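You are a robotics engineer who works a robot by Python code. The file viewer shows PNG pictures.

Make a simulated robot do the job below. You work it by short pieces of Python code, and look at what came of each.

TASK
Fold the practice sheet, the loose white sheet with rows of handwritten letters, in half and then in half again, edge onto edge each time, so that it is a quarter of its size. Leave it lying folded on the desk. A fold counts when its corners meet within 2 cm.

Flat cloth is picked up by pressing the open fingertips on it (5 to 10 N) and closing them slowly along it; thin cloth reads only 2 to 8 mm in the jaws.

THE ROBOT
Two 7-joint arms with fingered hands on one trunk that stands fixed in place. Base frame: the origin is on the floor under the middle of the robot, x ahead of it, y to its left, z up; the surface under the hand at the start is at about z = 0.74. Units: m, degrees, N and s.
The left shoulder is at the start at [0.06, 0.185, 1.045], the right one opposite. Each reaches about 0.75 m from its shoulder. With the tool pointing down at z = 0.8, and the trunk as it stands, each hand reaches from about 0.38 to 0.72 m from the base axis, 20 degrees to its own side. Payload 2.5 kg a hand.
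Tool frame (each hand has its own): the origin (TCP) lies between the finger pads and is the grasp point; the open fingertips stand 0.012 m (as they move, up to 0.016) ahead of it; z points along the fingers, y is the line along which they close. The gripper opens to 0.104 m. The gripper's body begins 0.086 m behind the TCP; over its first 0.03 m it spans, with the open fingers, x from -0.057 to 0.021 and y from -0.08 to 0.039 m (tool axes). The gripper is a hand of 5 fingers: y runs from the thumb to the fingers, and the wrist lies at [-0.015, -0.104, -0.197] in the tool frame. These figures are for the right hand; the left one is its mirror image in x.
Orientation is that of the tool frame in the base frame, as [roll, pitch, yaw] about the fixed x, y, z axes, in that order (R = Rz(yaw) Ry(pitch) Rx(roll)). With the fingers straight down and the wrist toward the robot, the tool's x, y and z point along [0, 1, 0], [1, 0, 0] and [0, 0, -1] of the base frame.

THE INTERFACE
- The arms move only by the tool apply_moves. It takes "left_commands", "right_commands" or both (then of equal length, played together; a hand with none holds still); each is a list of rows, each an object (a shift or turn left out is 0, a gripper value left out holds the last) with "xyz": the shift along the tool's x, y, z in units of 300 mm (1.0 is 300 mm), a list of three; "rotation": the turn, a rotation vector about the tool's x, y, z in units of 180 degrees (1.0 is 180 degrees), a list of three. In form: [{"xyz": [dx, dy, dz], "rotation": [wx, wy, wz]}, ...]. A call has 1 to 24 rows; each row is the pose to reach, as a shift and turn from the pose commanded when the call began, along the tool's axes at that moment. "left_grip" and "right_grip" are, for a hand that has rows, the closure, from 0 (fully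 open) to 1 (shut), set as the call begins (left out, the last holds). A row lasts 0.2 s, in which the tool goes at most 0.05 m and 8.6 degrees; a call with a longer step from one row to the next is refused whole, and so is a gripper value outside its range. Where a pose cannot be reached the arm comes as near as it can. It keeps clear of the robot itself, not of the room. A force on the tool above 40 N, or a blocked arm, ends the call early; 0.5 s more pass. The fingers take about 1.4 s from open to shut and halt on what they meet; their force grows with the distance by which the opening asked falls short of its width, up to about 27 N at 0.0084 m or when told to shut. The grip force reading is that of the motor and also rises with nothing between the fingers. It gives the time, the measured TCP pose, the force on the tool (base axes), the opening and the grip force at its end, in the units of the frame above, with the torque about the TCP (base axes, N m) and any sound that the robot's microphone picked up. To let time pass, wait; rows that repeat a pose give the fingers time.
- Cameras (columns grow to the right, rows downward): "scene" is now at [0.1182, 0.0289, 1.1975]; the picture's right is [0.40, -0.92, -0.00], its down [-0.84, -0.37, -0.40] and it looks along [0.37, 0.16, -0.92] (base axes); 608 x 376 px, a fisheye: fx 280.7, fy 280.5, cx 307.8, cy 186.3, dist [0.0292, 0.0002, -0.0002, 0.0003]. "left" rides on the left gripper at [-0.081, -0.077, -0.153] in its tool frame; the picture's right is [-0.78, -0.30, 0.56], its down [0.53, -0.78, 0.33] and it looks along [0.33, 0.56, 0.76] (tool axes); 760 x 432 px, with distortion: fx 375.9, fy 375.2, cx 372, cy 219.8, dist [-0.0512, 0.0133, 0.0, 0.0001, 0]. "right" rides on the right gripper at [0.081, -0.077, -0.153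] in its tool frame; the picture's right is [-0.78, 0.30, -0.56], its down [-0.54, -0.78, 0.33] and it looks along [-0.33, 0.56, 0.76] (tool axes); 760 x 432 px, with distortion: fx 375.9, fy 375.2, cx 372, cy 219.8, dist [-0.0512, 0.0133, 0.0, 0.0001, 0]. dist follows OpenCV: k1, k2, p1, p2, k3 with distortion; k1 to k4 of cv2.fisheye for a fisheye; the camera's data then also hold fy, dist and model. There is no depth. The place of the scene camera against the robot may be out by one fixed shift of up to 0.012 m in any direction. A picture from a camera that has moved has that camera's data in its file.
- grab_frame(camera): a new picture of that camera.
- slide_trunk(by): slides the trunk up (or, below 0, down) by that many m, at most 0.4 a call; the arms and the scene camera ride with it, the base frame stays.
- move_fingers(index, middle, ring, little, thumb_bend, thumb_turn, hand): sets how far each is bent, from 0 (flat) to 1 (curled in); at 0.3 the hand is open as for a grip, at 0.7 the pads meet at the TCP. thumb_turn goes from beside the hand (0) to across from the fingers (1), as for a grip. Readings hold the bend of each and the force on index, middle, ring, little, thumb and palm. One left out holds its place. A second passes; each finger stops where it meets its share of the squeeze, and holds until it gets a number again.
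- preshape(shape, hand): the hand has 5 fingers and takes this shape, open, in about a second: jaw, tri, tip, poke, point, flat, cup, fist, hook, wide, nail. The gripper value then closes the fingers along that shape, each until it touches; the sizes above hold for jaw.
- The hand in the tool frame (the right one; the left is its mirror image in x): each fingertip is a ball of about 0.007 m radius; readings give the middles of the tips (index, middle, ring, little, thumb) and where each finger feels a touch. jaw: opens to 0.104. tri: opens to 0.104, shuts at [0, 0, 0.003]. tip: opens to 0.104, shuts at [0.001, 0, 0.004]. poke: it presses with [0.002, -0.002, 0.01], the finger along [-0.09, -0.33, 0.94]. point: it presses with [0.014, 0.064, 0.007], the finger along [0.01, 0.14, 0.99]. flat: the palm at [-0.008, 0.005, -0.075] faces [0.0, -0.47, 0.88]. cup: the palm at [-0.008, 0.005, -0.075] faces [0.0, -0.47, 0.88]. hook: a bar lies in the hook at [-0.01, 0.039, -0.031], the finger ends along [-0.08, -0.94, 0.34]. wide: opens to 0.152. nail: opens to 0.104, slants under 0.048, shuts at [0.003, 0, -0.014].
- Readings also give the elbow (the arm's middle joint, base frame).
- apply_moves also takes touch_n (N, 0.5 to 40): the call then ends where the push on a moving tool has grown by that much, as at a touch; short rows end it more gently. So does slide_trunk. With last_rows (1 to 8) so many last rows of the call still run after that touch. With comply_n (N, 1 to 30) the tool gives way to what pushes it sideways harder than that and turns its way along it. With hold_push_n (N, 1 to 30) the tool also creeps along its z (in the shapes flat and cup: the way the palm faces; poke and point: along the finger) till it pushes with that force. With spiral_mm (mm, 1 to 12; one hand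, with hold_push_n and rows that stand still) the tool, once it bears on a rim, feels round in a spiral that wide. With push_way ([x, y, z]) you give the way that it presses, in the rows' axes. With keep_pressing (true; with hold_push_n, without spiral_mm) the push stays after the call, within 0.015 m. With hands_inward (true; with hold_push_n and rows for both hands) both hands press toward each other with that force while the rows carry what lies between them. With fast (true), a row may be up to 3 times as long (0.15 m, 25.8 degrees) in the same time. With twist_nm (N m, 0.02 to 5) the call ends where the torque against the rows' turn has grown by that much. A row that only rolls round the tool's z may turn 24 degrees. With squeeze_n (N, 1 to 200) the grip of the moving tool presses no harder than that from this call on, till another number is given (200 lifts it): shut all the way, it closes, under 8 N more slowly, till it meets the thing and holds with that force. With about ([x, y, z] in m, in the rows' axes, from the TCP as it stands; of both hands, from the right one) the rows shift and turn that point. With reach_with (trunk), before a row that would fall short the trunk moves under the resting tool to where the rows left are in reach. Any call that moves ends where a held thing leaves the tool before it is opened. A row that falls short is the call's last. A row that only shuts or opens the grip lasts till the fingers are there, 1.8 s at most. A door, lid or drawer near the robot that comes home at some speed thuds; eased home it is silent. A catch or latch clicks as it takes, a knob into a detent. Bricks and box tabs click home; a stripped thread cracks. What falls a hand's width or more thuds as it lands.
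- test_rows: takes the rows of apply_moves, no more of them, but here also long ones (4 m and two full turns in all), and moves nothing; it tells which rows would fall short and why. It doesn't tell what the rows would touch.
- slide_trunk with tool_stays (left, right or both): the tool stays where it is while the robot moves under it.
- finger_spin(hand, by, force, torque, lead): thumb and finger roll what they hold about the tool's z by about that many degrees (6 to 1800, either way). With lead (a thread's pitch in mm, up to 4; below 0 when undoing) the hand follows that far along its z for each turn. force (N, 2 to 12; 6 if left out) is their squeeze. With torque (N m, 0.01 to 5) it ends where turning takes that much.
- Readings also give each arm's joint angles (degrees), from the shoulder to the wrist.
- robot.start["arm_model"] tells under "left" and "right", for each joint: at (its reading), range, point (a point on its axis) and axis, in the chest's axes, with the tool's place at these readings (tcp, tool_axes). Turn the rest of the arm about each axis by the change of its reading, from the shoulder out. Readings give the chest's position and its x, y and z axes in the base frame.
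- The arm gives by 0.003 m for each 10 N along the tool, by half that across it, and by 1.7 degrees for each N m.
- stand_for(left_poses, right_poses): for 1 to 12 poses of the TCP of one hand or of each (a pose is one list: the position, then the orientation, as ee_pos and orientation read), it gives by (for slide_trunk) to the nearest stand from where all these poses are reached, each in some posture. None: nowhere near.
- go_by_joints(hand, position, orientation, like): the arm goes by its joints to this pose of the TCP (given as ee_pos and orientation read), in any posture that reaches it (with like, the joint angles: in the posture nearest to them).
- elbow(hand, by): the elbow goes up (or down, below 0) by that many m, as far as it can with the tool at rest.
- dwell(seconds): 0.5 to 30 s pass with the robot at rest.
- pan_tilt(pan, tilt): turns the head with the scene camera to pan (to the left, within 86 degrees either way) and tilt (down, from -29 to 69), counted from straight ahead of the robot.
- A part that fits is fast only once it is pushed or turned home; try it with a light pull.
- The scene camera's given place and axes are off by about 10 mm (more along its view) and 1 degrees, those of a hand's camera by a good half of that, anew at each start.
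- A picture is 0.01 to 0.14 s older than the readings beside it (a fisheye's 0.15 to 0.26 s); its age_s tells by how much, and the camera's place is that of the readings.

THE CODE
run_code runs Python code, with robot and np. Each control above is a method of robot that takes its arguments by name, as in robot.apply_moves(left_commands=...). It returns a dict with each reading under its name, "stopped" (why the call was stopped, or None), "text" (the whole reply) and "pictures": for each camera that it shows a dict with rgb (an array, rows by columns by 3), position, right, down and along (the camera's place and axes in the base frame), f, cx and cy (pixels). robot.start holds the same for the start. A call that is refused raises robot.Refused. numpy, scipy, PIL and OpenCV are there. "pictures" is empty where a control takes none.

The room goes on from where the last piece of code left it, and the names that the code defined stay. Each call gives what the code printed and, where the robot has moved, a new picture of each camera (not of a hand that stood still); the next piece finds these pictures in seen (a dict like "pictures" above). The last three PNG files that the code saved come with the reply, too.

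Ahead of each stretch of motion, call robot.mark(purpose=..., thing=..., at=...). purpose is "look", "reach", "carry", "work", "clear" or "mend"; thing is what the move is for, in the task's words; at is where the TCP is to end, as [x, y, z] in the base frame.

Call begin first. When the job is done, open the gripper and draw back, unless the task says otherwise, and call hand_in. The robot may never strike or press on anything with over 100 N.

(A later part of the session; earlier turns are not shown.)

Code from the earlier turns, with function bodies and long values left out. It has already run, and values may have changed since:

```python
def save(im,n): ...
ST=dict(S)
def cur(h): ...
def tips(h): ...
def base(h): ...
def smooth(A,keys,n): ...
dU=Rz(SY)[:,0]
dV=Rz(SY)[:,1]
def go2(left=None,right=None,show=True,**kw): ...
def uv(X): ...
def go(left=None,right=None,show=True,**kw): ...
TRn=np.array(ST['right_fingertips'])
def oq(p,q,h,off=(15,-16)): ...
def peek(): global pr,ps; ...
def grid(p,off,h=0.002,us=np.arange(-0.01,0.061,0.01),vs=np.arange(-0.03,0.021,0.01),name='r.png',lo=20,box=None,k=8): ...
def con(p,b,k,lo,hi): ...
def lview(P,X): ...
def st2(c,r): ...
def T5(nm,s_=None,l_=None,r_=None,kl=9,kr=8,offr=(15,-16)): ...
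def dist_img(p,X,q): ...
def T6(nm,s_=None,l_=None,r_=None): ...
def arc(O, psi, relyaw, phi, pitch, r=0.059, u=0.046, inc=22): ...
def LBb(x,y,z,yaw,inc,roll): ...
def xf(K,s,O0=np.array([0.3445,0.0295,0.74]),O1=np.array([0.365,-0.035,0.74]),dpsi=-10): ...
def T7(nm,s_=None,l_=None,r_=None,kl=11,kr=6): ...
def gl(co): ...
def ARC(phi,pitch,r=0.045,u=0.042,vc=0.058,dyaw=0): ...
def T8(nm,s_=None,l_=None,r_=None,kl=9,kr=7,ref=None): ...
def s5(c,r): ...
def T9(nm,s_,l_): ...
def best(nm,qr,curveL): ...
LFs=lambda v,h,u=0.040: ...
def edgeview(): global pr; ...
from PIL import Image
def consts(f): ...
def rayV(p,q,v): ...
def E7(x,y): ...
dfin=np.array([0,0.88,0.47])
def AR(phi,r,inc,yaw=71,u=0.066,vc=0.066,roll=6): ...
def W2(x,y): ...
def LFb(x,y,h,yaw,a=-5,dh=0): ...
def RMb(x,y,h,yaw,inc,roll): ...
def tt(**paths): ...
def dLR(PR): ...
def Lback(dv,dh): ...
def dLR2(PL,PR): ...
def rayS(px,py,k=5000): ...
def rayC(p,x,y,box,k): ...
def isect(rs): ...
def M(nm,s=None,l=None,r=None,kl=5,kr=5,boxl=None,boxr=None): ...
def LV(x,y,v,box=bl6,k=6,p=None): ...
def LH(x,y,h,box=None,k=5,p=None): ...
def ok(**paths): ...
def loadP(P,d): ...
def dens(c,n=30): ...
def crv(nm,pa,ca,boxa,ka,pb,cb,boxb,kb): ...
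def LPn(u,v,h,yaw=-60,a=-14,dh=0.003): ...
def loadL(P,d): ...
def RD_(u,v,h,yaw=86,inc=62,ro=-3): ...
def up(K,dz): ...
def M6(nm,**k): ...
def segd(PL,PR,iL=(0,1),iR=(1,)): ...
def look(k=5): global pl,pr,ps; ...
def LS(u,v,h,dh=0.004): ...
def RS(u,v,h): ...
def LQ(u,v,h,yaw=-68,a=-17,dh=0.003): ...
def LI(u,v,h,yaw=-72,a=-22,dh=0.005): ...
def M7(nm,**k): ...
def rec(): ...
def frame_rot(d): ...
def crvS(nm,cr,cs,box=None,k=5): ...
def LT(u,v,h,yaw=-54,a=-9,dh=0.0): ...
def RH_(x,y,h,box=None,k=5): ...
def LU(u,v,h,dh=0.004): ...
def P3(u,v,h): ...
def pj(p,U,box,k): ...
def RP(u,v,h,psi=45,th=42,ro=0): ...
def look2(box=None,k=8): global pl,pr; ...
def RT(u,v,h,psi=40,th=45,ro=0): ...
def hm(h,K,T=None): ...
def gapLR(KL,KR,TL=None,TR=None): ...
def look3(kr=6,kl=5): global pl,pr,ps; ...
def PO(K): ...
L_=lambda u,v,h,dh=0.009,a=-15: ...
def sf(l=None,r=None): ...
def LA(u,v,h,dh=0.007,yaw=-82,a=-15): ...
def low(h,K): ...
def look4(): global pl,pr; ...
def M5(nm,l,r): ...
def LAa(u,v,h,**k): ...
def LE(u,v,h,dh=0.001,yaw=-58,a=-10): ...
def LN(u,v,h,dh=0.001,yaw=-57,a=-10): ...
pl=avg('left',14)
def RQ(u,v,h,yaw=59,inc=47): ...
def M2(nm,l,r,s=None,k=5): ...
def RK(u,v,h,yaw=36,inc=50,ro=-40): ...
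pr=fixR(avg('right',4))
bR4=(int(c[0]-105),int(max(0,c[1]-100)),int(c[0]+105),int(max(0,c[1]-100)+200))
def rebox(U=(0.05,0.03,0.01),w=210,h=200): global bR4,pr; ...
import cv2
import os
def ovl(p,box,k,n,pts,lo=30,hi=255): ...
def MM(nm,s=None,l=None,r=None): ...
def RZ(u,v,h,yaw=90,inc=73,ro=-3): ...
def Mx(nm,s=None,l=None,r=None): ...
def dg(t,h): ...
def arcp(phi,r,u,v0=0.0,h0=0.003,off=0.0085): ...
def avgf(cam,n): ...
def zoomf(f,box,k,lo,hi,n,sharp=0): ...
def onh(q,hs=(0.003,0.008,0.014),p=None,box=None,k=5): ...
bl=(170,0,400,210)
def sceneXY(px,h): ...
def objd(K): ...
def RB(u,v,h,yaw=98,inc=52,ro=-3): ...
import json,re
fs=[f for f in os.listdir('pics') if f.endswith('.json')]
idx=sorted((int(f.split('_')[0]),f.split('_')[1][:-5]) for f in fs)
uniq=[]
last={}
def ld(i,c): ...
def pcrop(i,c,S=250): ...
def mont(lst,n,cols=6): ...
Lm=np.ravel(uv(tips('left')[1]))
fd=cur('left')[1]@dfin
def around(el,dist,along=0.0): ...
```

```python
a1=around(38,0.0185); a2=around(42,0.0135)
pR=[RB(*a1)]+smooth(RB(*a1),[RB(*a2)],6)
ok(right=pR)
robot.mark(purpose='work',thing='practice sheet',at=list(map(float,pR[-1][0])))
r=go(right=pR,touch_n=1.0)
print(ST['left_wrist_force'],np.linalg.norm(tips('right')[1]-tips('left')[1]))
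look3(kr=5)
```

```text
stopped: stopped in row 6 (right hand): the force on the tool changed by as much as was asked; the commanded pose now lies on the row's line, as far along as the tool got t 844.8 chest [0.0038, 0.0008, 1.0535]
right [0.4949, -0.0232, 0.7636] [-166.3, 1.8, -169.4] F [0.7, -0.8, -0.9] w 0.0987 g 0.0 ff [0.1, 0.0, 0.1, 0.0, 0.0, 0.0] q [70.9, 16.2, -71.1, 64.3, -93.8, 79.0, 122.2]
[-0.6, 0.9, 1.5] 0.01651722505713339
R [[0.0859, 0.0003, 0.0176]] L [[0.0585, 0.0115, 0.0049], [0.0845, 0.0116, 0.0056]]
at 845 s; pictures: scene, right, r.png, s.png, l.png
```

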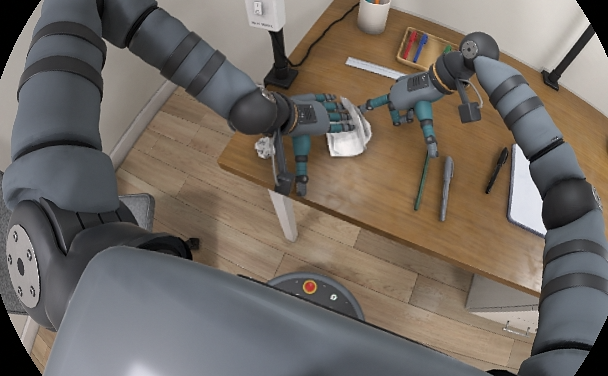

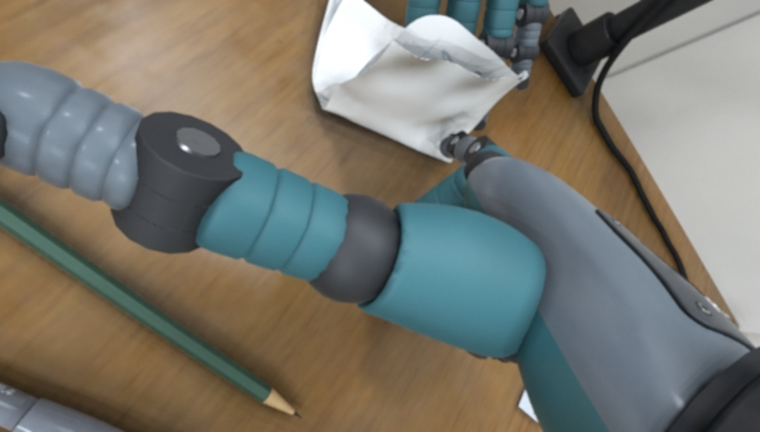

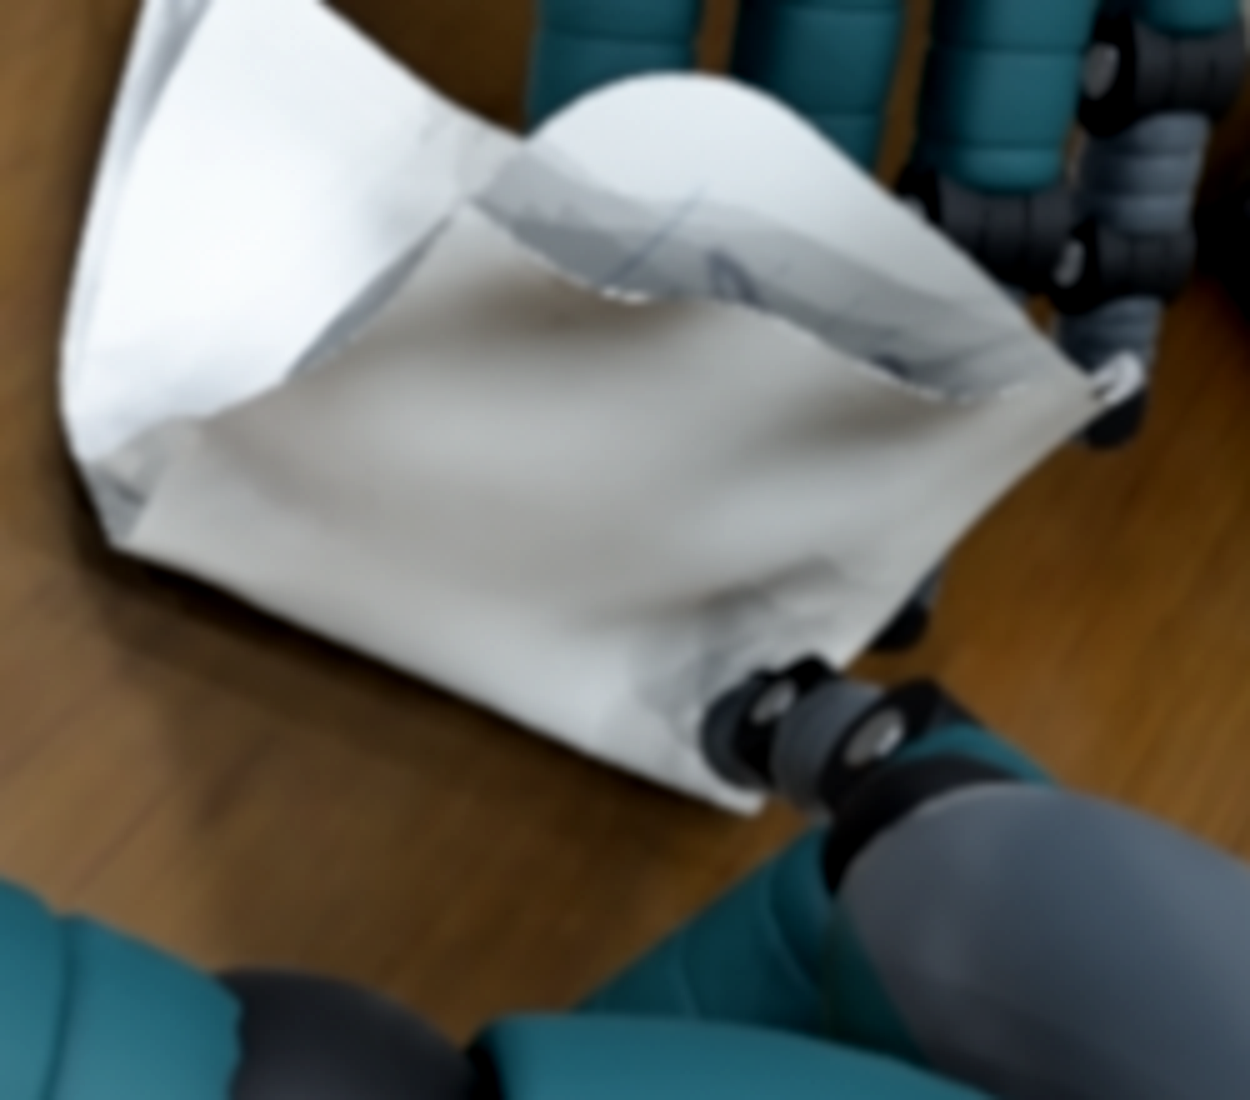

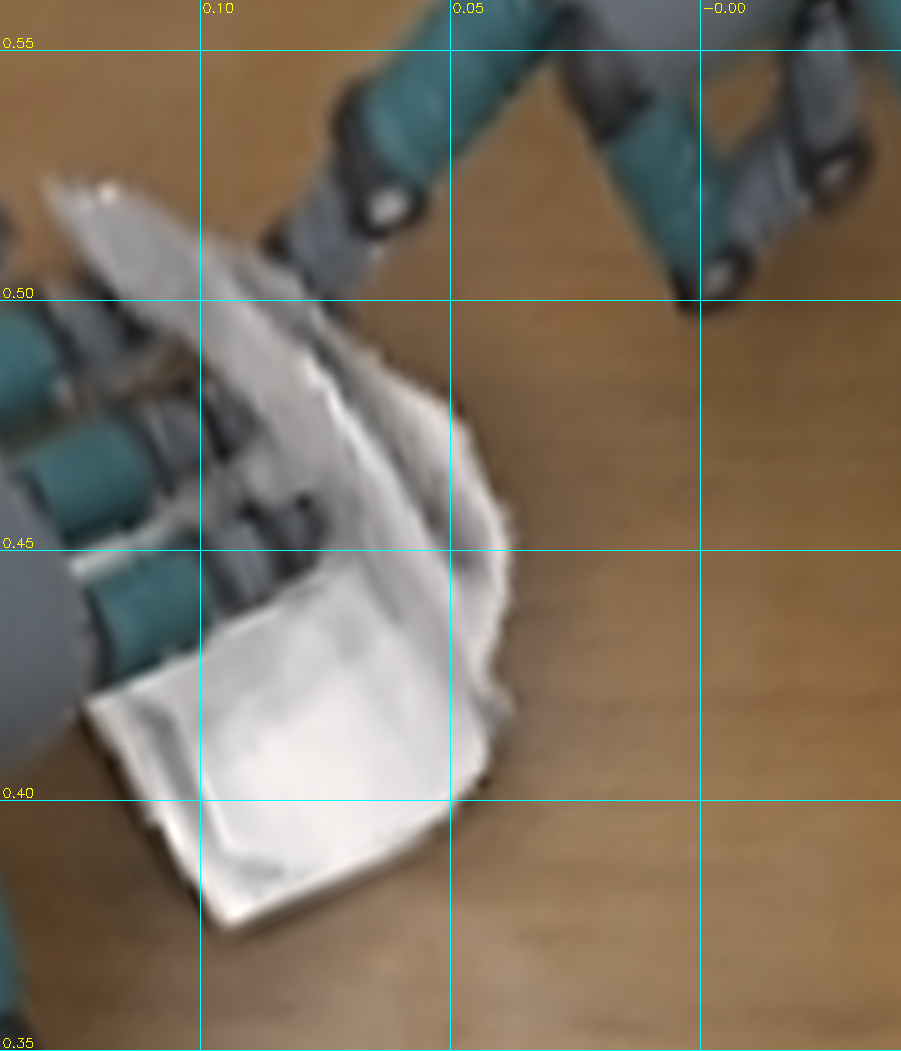

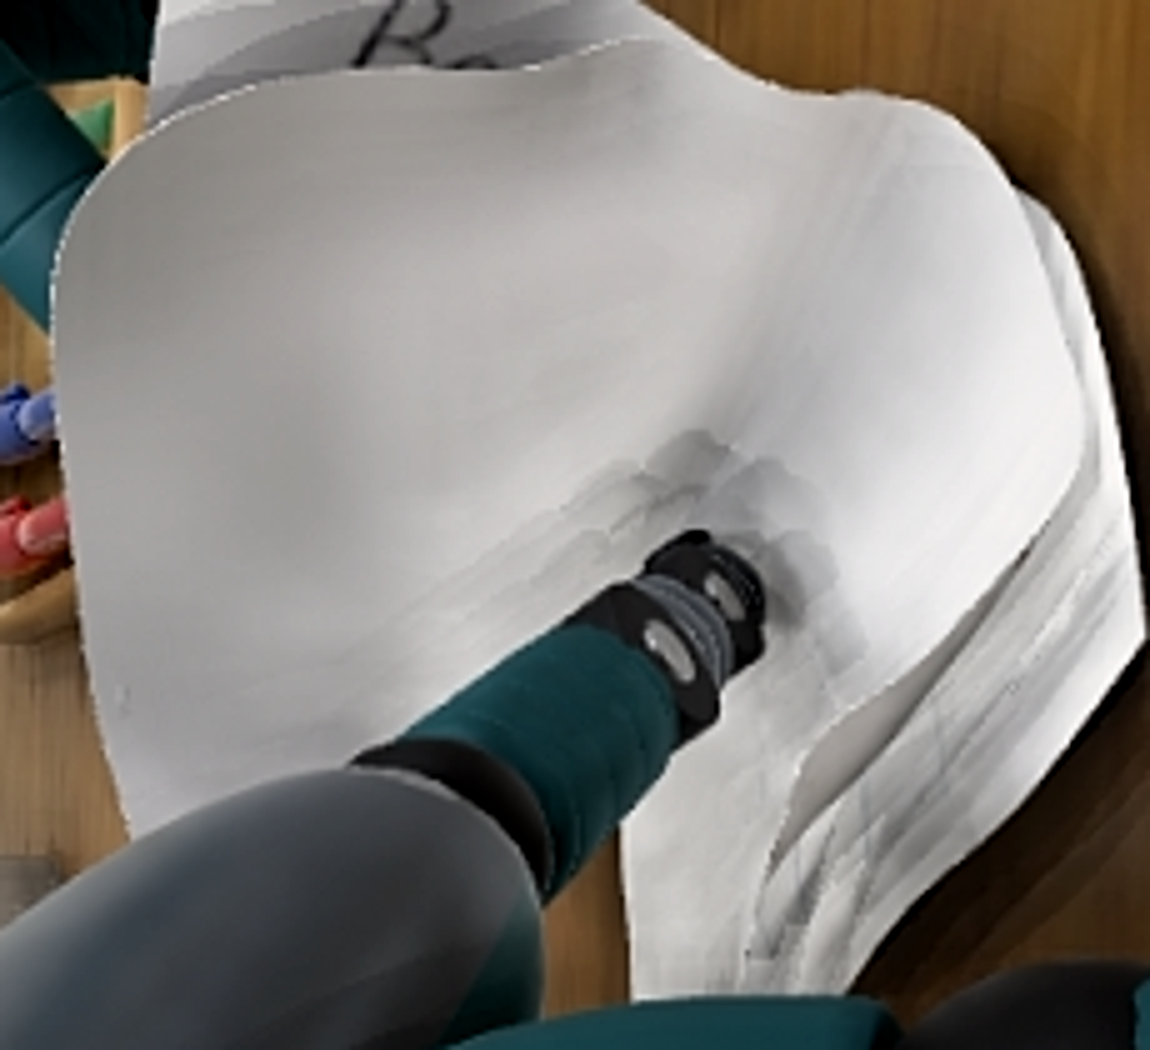

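```python
print('before',onh((757,812),(0.002,0.006,0.01,0.014)))
Mx('CL',s=(45,180),r=(1140,370))
Lm=np.ravel(uv(tips('left')[1])); B=base('right'); U0=np.ravel(uv(B[0]+B[1]@TRn[1])); print(U0)
ax=np.array([-0.397,0.743,0.534]); nb=np.array([0.25,-0.47,0.846])
offc=U0-np.ravel(uv(tips('right')[1])); print(offc)
keys=[]
for el,al in [(58,0),(70,0.003),(72,0.009)]:
    t=np.radians(el); keys.append(RB(*(Lm+al*ax+0.0160*np.array([0.1,-np.cos(t),np.sin(t)])+offc)))
pR=smooth(B,keys,10)
ok(right=pR)
r=go(right=pR,touch_n=3.0)
print(ST['left_wrist_force'],np.linalg.norm(tips('right')[1]-tips('left')[1]))
look3(kr=5)
```

```text
before [[101, 1, 2], [98, -2, 6], [94, -4, 10], [91, -6, 14]]
CL [0.0946, 0.035, 0.0629] [0.0024, 0.0024]
[0.0847 0.001  0.0168]
[-0.0012  0.0007 -0.0008]
stopped: stopped in row 10 (right hand): the force on the tool changed by as much as was asked (hand on the other arm); the commanded pose now lies on the row's line, as far along as the tool got t 847.2 chest [0.0036, 0.0008, 1.0535]
right [0.4873, -0.0163, 0.7678] [-166.9, 1.8, -170.1] F [1.2, -2.3, 1.0] w 0.0987 g 0.0 ff [0.0, 0.0, 0.1, 0.0, 0.1, 0.1] q [71.0, 16.3, -71.0, 66.5, -93.9, 79.0, 124.9]
[-1.4, 1.5, 1.4] 0.016662118100910835
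R [[0.085, 0.0062, 0.0222]] L [[0.058, 0.012, 0.007], [0.0848, 0.0126, 0.0068]]
at 847 s; pictures: scene, right, r.png, s.png, l.png
```

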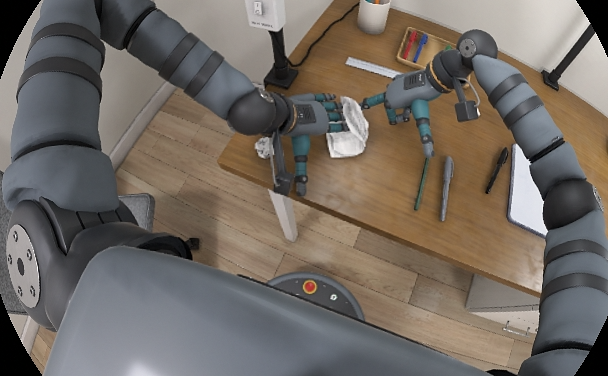

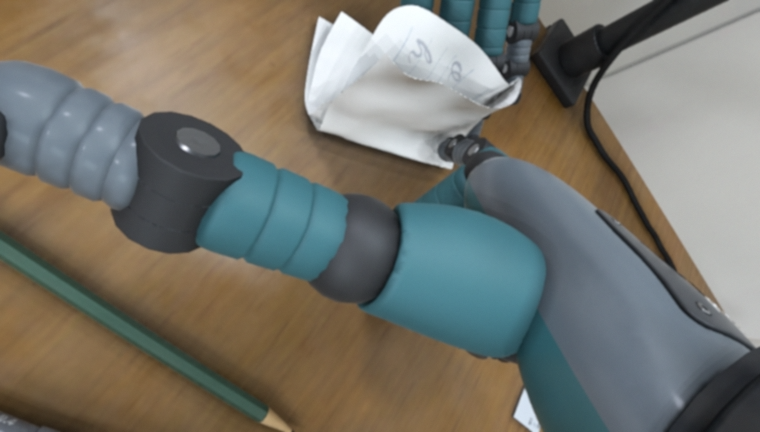

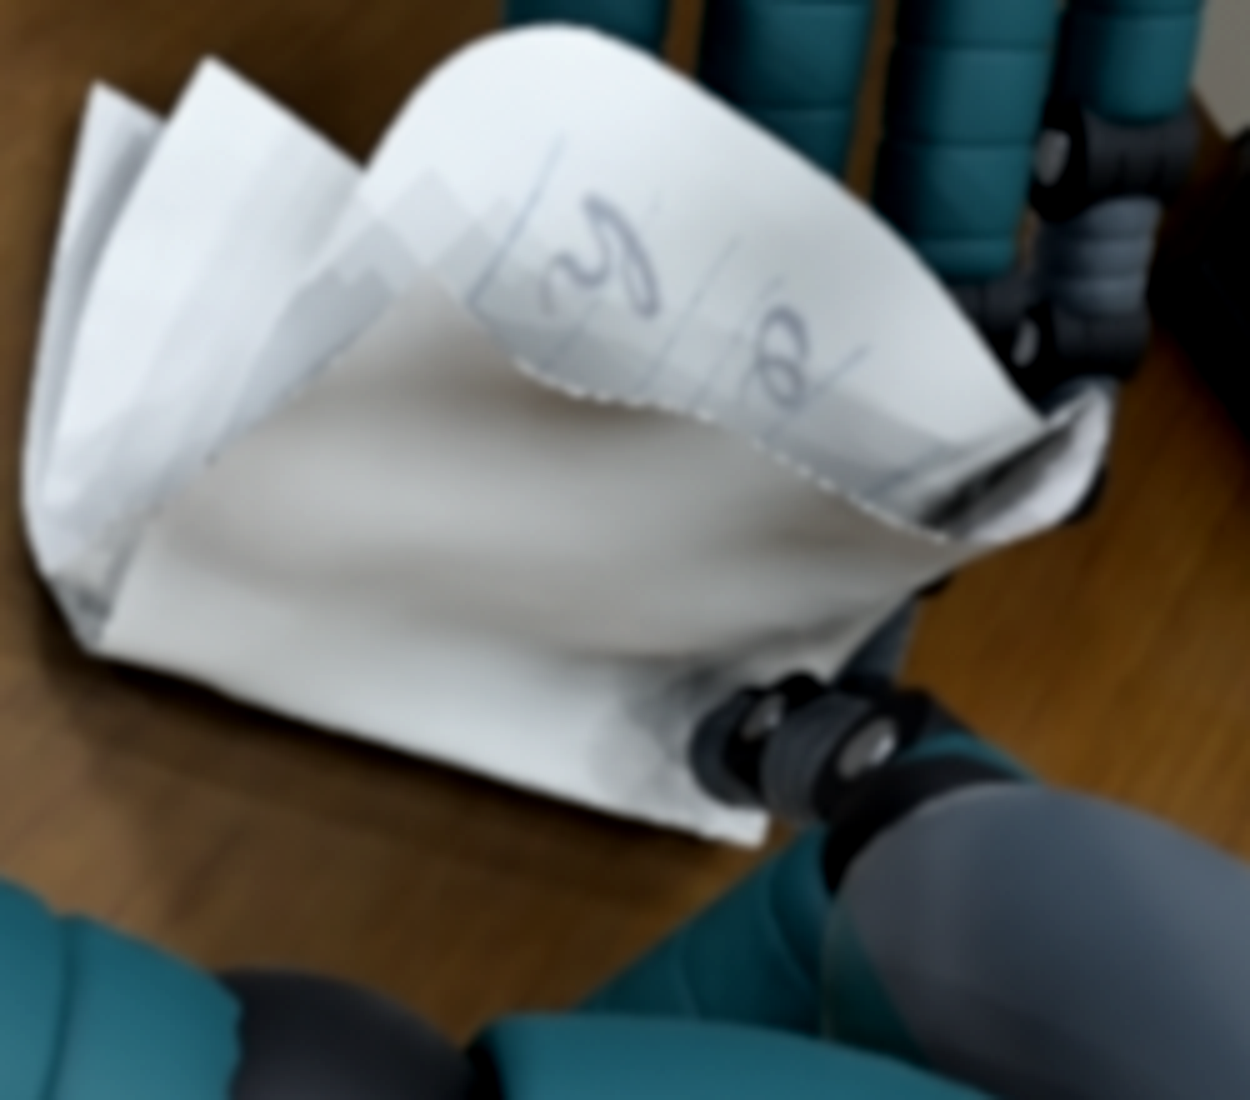

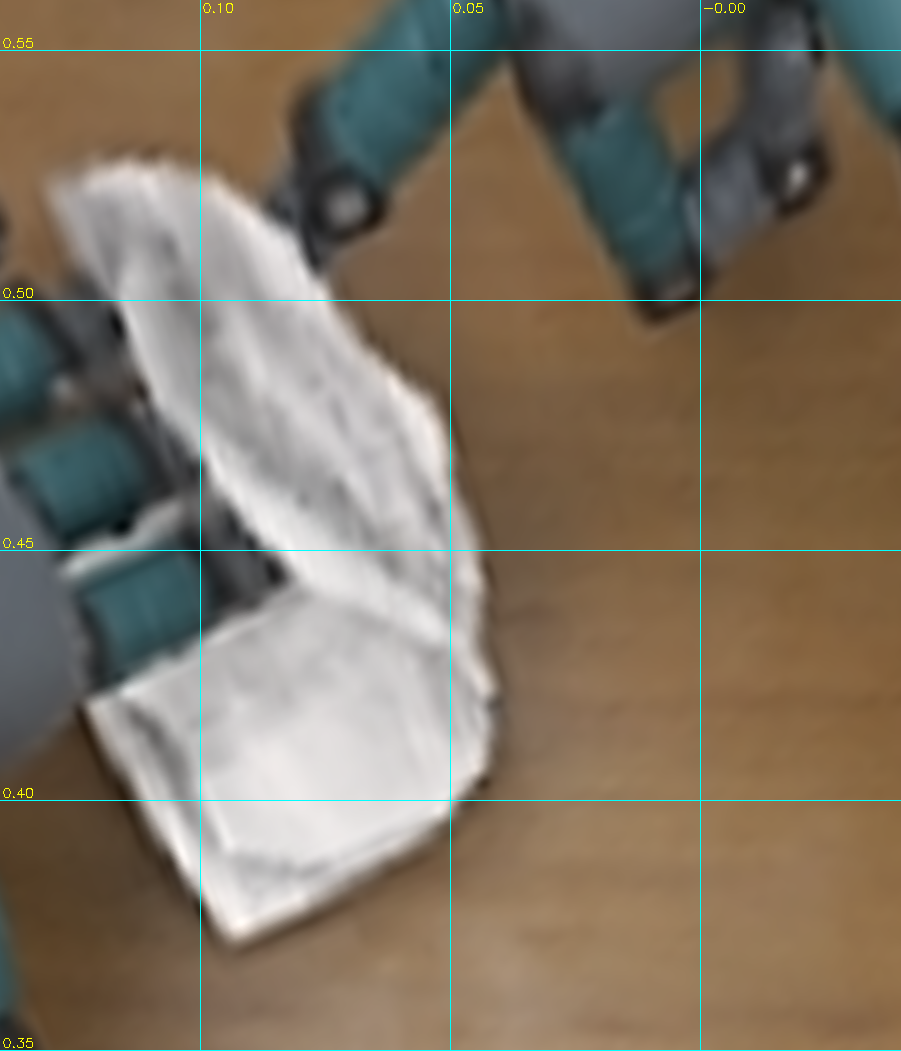

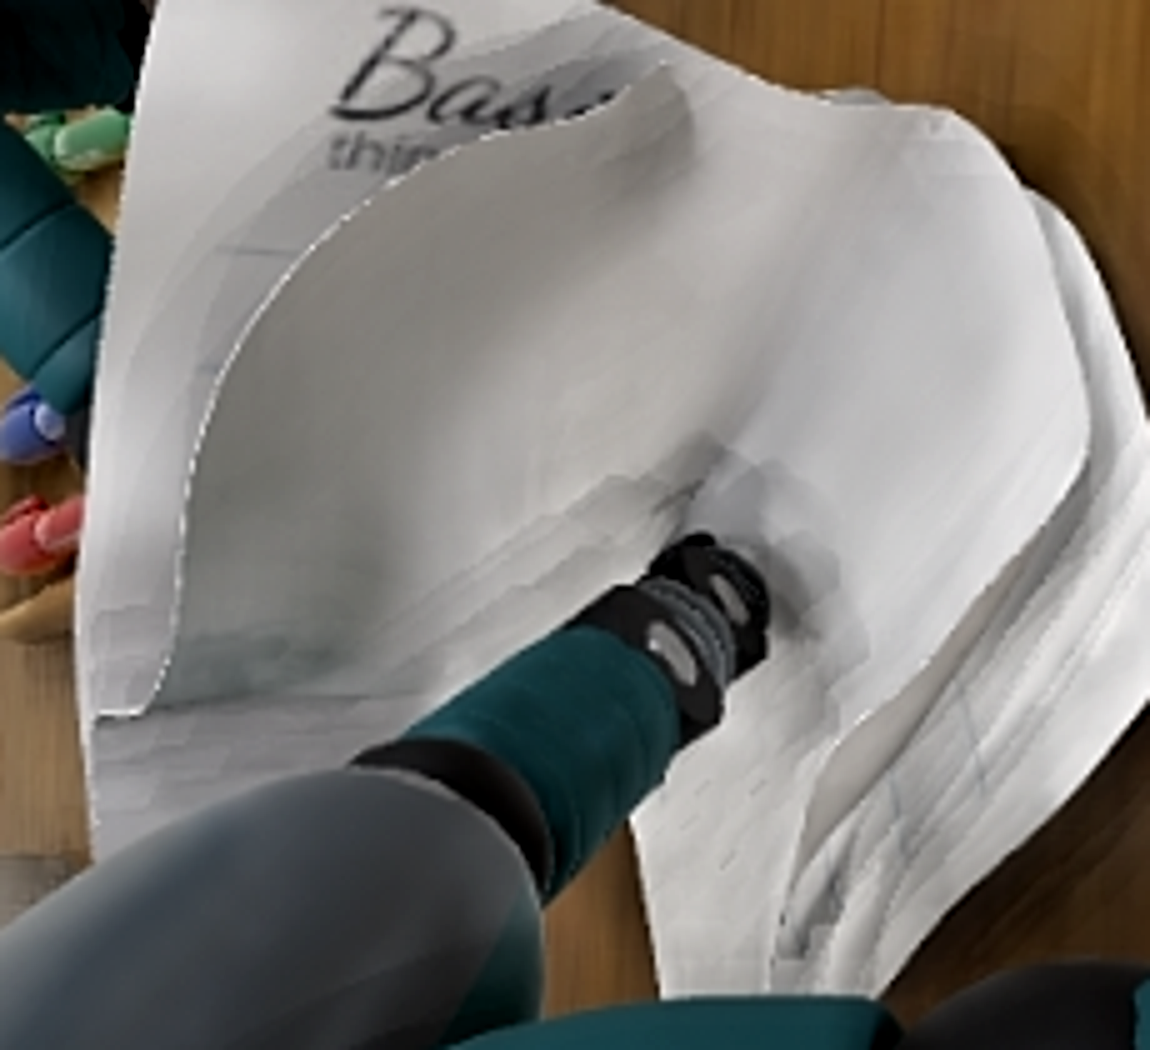

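```python
for nm,q in dict(hf=(760,848),hm=(430,755),hn=(97,655)).items(): print(nm,onh(q,(0.002,0.006,0.01,0.014)))
Mx('LR',s=(235,945),r=(97,83)); Mx('UR',s=(228,850),r=(207,60)); Mx('UR',l=(1088,440),r=(207,60)); Mx('CL',s=(48,180),r=(1100,392))
Mx('hn',r=(97,655),l=(1045,200)); Mx('hn',r=(97,655),l=(865,88)); Mx('hn inner',r=(48,578),l=(950,108))
crv('UL',pl,[(560,122),(470,145),(380,192),(290,265),(225,365),(195,460),(182,600)],bl,5,pr,[(215,420),(290,295),(365,170),(430,75),(490,35),(560,22),(620,42),(720,100),(860,198),(1040,418)],bR4,5)
B=base('right'); pR=[(B[0]+np.r_[-0.002*dV,0.003],B[1])]*2
r=go2(right=pR); print(ST['left_wrist_force'])
look3(kr=5)
```

```text
hf [[107, 8, 2], [103, 6, 6], [100, 4, 10], [96, 1, 14]]
hm [[52, 3, 2], [50, 1, 6], [47, -1, 10], [45, -3, 14]]
hn [[7, 0, 2], [5, -2, 6], [4, -5, 10], [3, -7, 14]]
LR [-0.0099, 0.0648, 0.0085] [0.0017, 0.0017]
UR [-0.0028, 0.0595, 0.0255] [0.0015, 0.0015]
UR [-0.0091, 0.0545, 0.0261] [0.0076, 0.0076]
CL [0.0872, 0.0365, 0.0703] [0.0019, 0.0019]
hn [0.0053, 0.0004, -0.0023] [0.0029, 0.0029]
hn [0.0027, -0.0073, 0.0159] [0.0006, 0.0006]
hn inner [-0.0035, 0.0008, 0.0126] [0.0002, 0.0002]
UL [[0.0016, 0.0148, 0.0517, 0.0], [0.0021, 0.0201, 0.0596, 0.0], [0.0035, 0.0266, 0.0669, 0.0], [0.0072, 0.0322, 0.0729, 0.0001], [0.015, 0.0356, 0.0758, 0.0], [0.0242, 0.0369, 0.0758, 0.0], [0.0383, 0.0393, 0.0737, 0.0]]
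stopped: None t 847.7 chest [0.004, 0.0008, 1.0538]
right [0.4868, -0.0176, 0.7702] [-166.8, 1.7, -170.1] F [0.7, -1.2, -0.9] w 0.0987 g 0.0 ff [0.0, 0.0, 0.0, 0.0, 0.0, 0.0] q [71.3, 16.3, -70.9, 66.4, -93.7, 79.3, 124.8]
[-0.9, 1.2, 2.0]
R [[0.0822, 0.0063, 0.0243]] L [[0.0588, 0.014, 0.0089], [0.0856, 0.0145, 0.0087]]
at 848 s; pictures: scene, r.png, s.png, l.png
```

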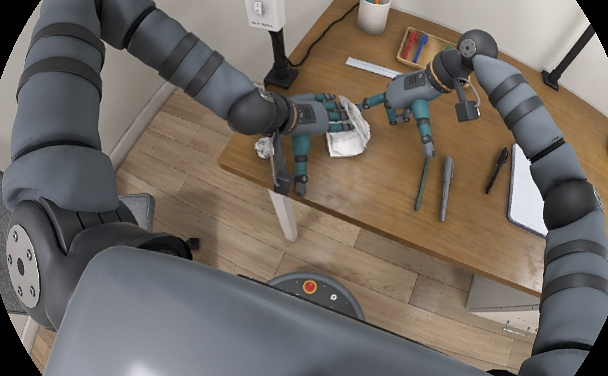

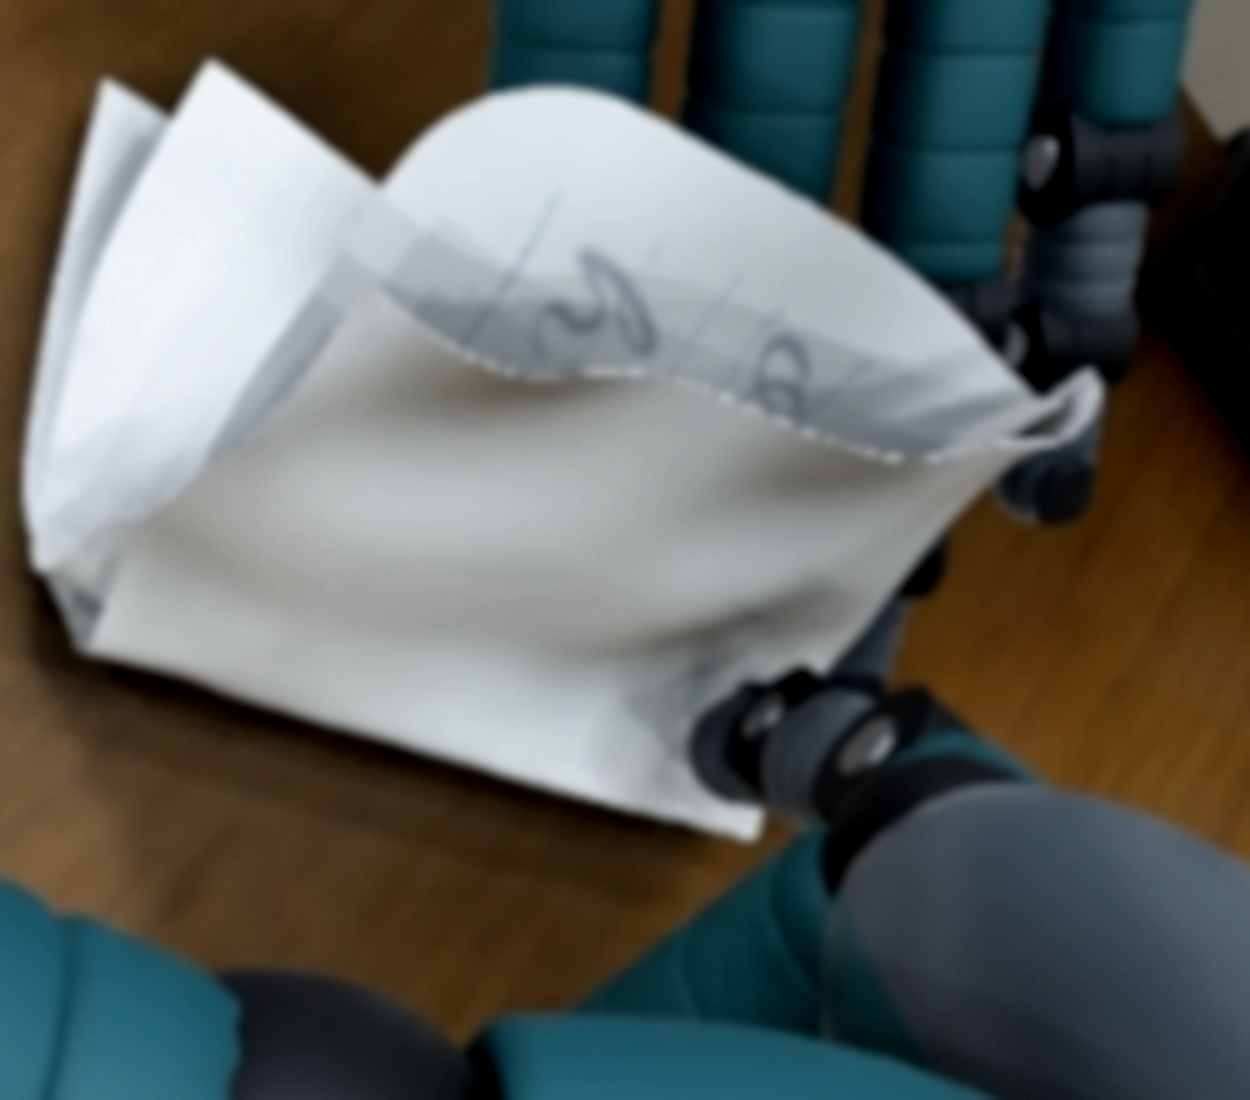

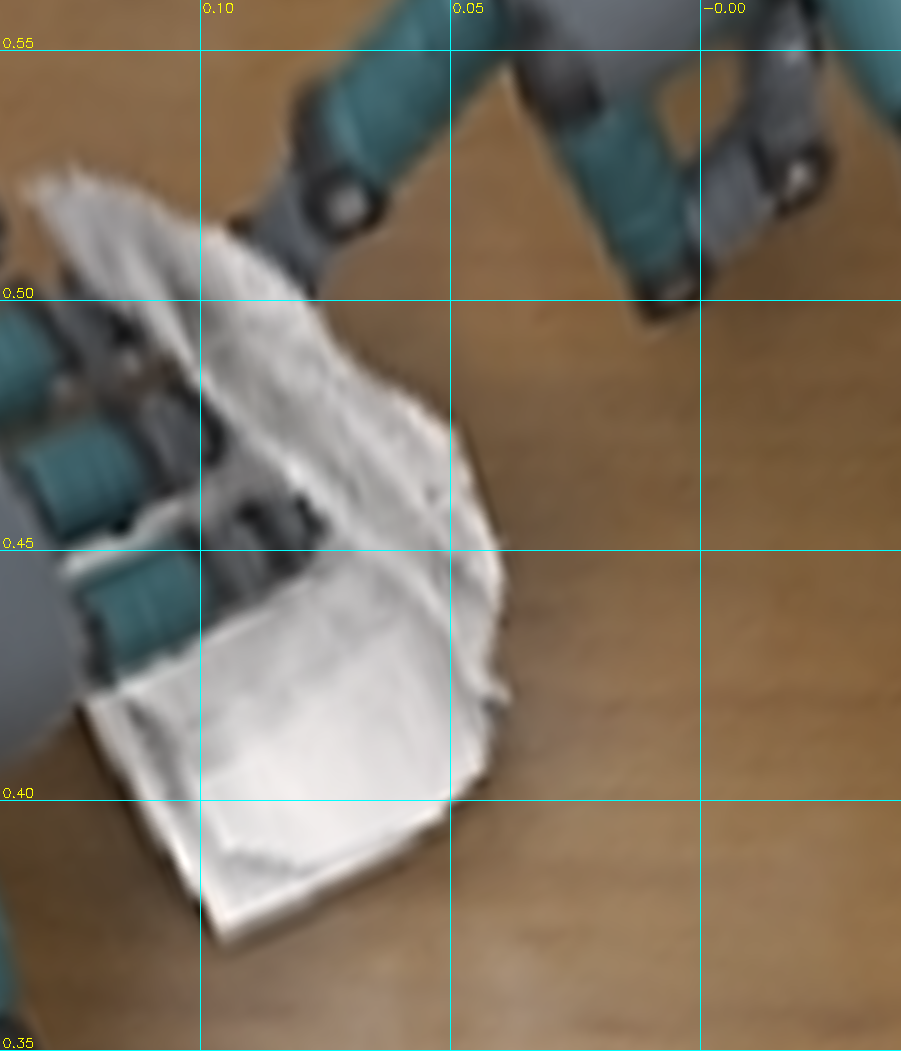

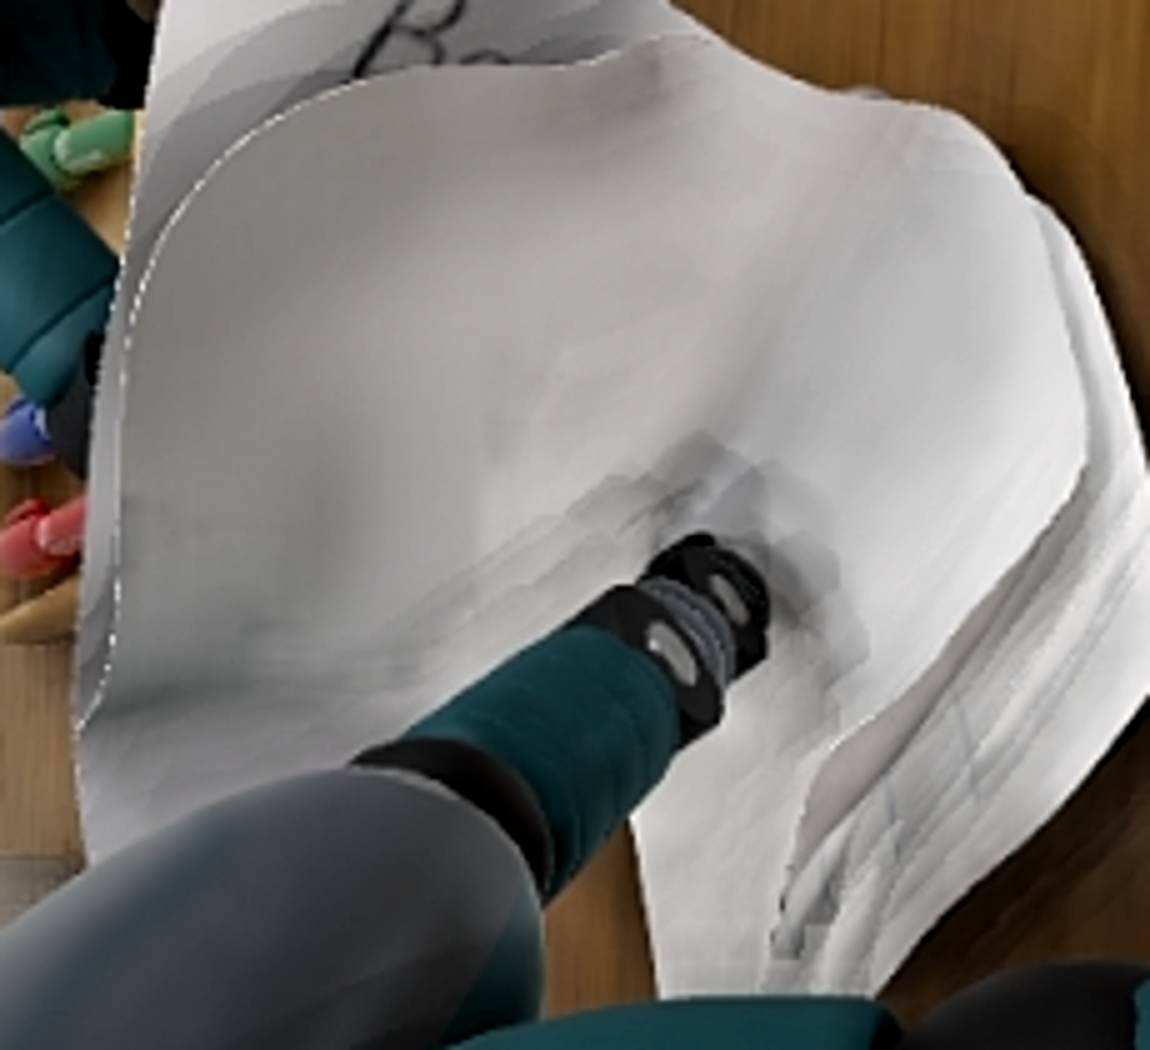

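```python
pR=smooth(base('right'),[RB(0.085,-0.006,0.022),RB(0.089,-0.016,0.012)],7)
ok(right=pR)
robot.mark(purpose='reach',thing='practice sheet',at=list(map(float,pR[-1][0])))
r=go2(right=pR); print(ST['left_wrist_force'])
rebox((0.05,0.01,0.03),250,220)
look3(kr=5)
```

```text
stopped: None t 849.4 chest [0.0043, 0.0006, 1.0538]
right [0.5059, -0.0372, 0.757] [-166.4, 2.2, -169.8] F [1.5, 0.0, 0.6] w 0.0987 g 0.0 ff [0.0, 0.1, 0.0, 0.0, 0.0, 0.0] q [71.0, 16.1, -70.8, 60.1, -93.3, 78.7, 118.3]
[-0.6, 0.6, 0.6]
(299, 0, 549, 220)
R [[0.0903, -0.0177, 0.0113]] L [[0.059, 0.0139, 0.008], [0.0851, 0.014, 0.0072]]
at 850 s; pictures: scene, right, r.png, s.png, l.png
```

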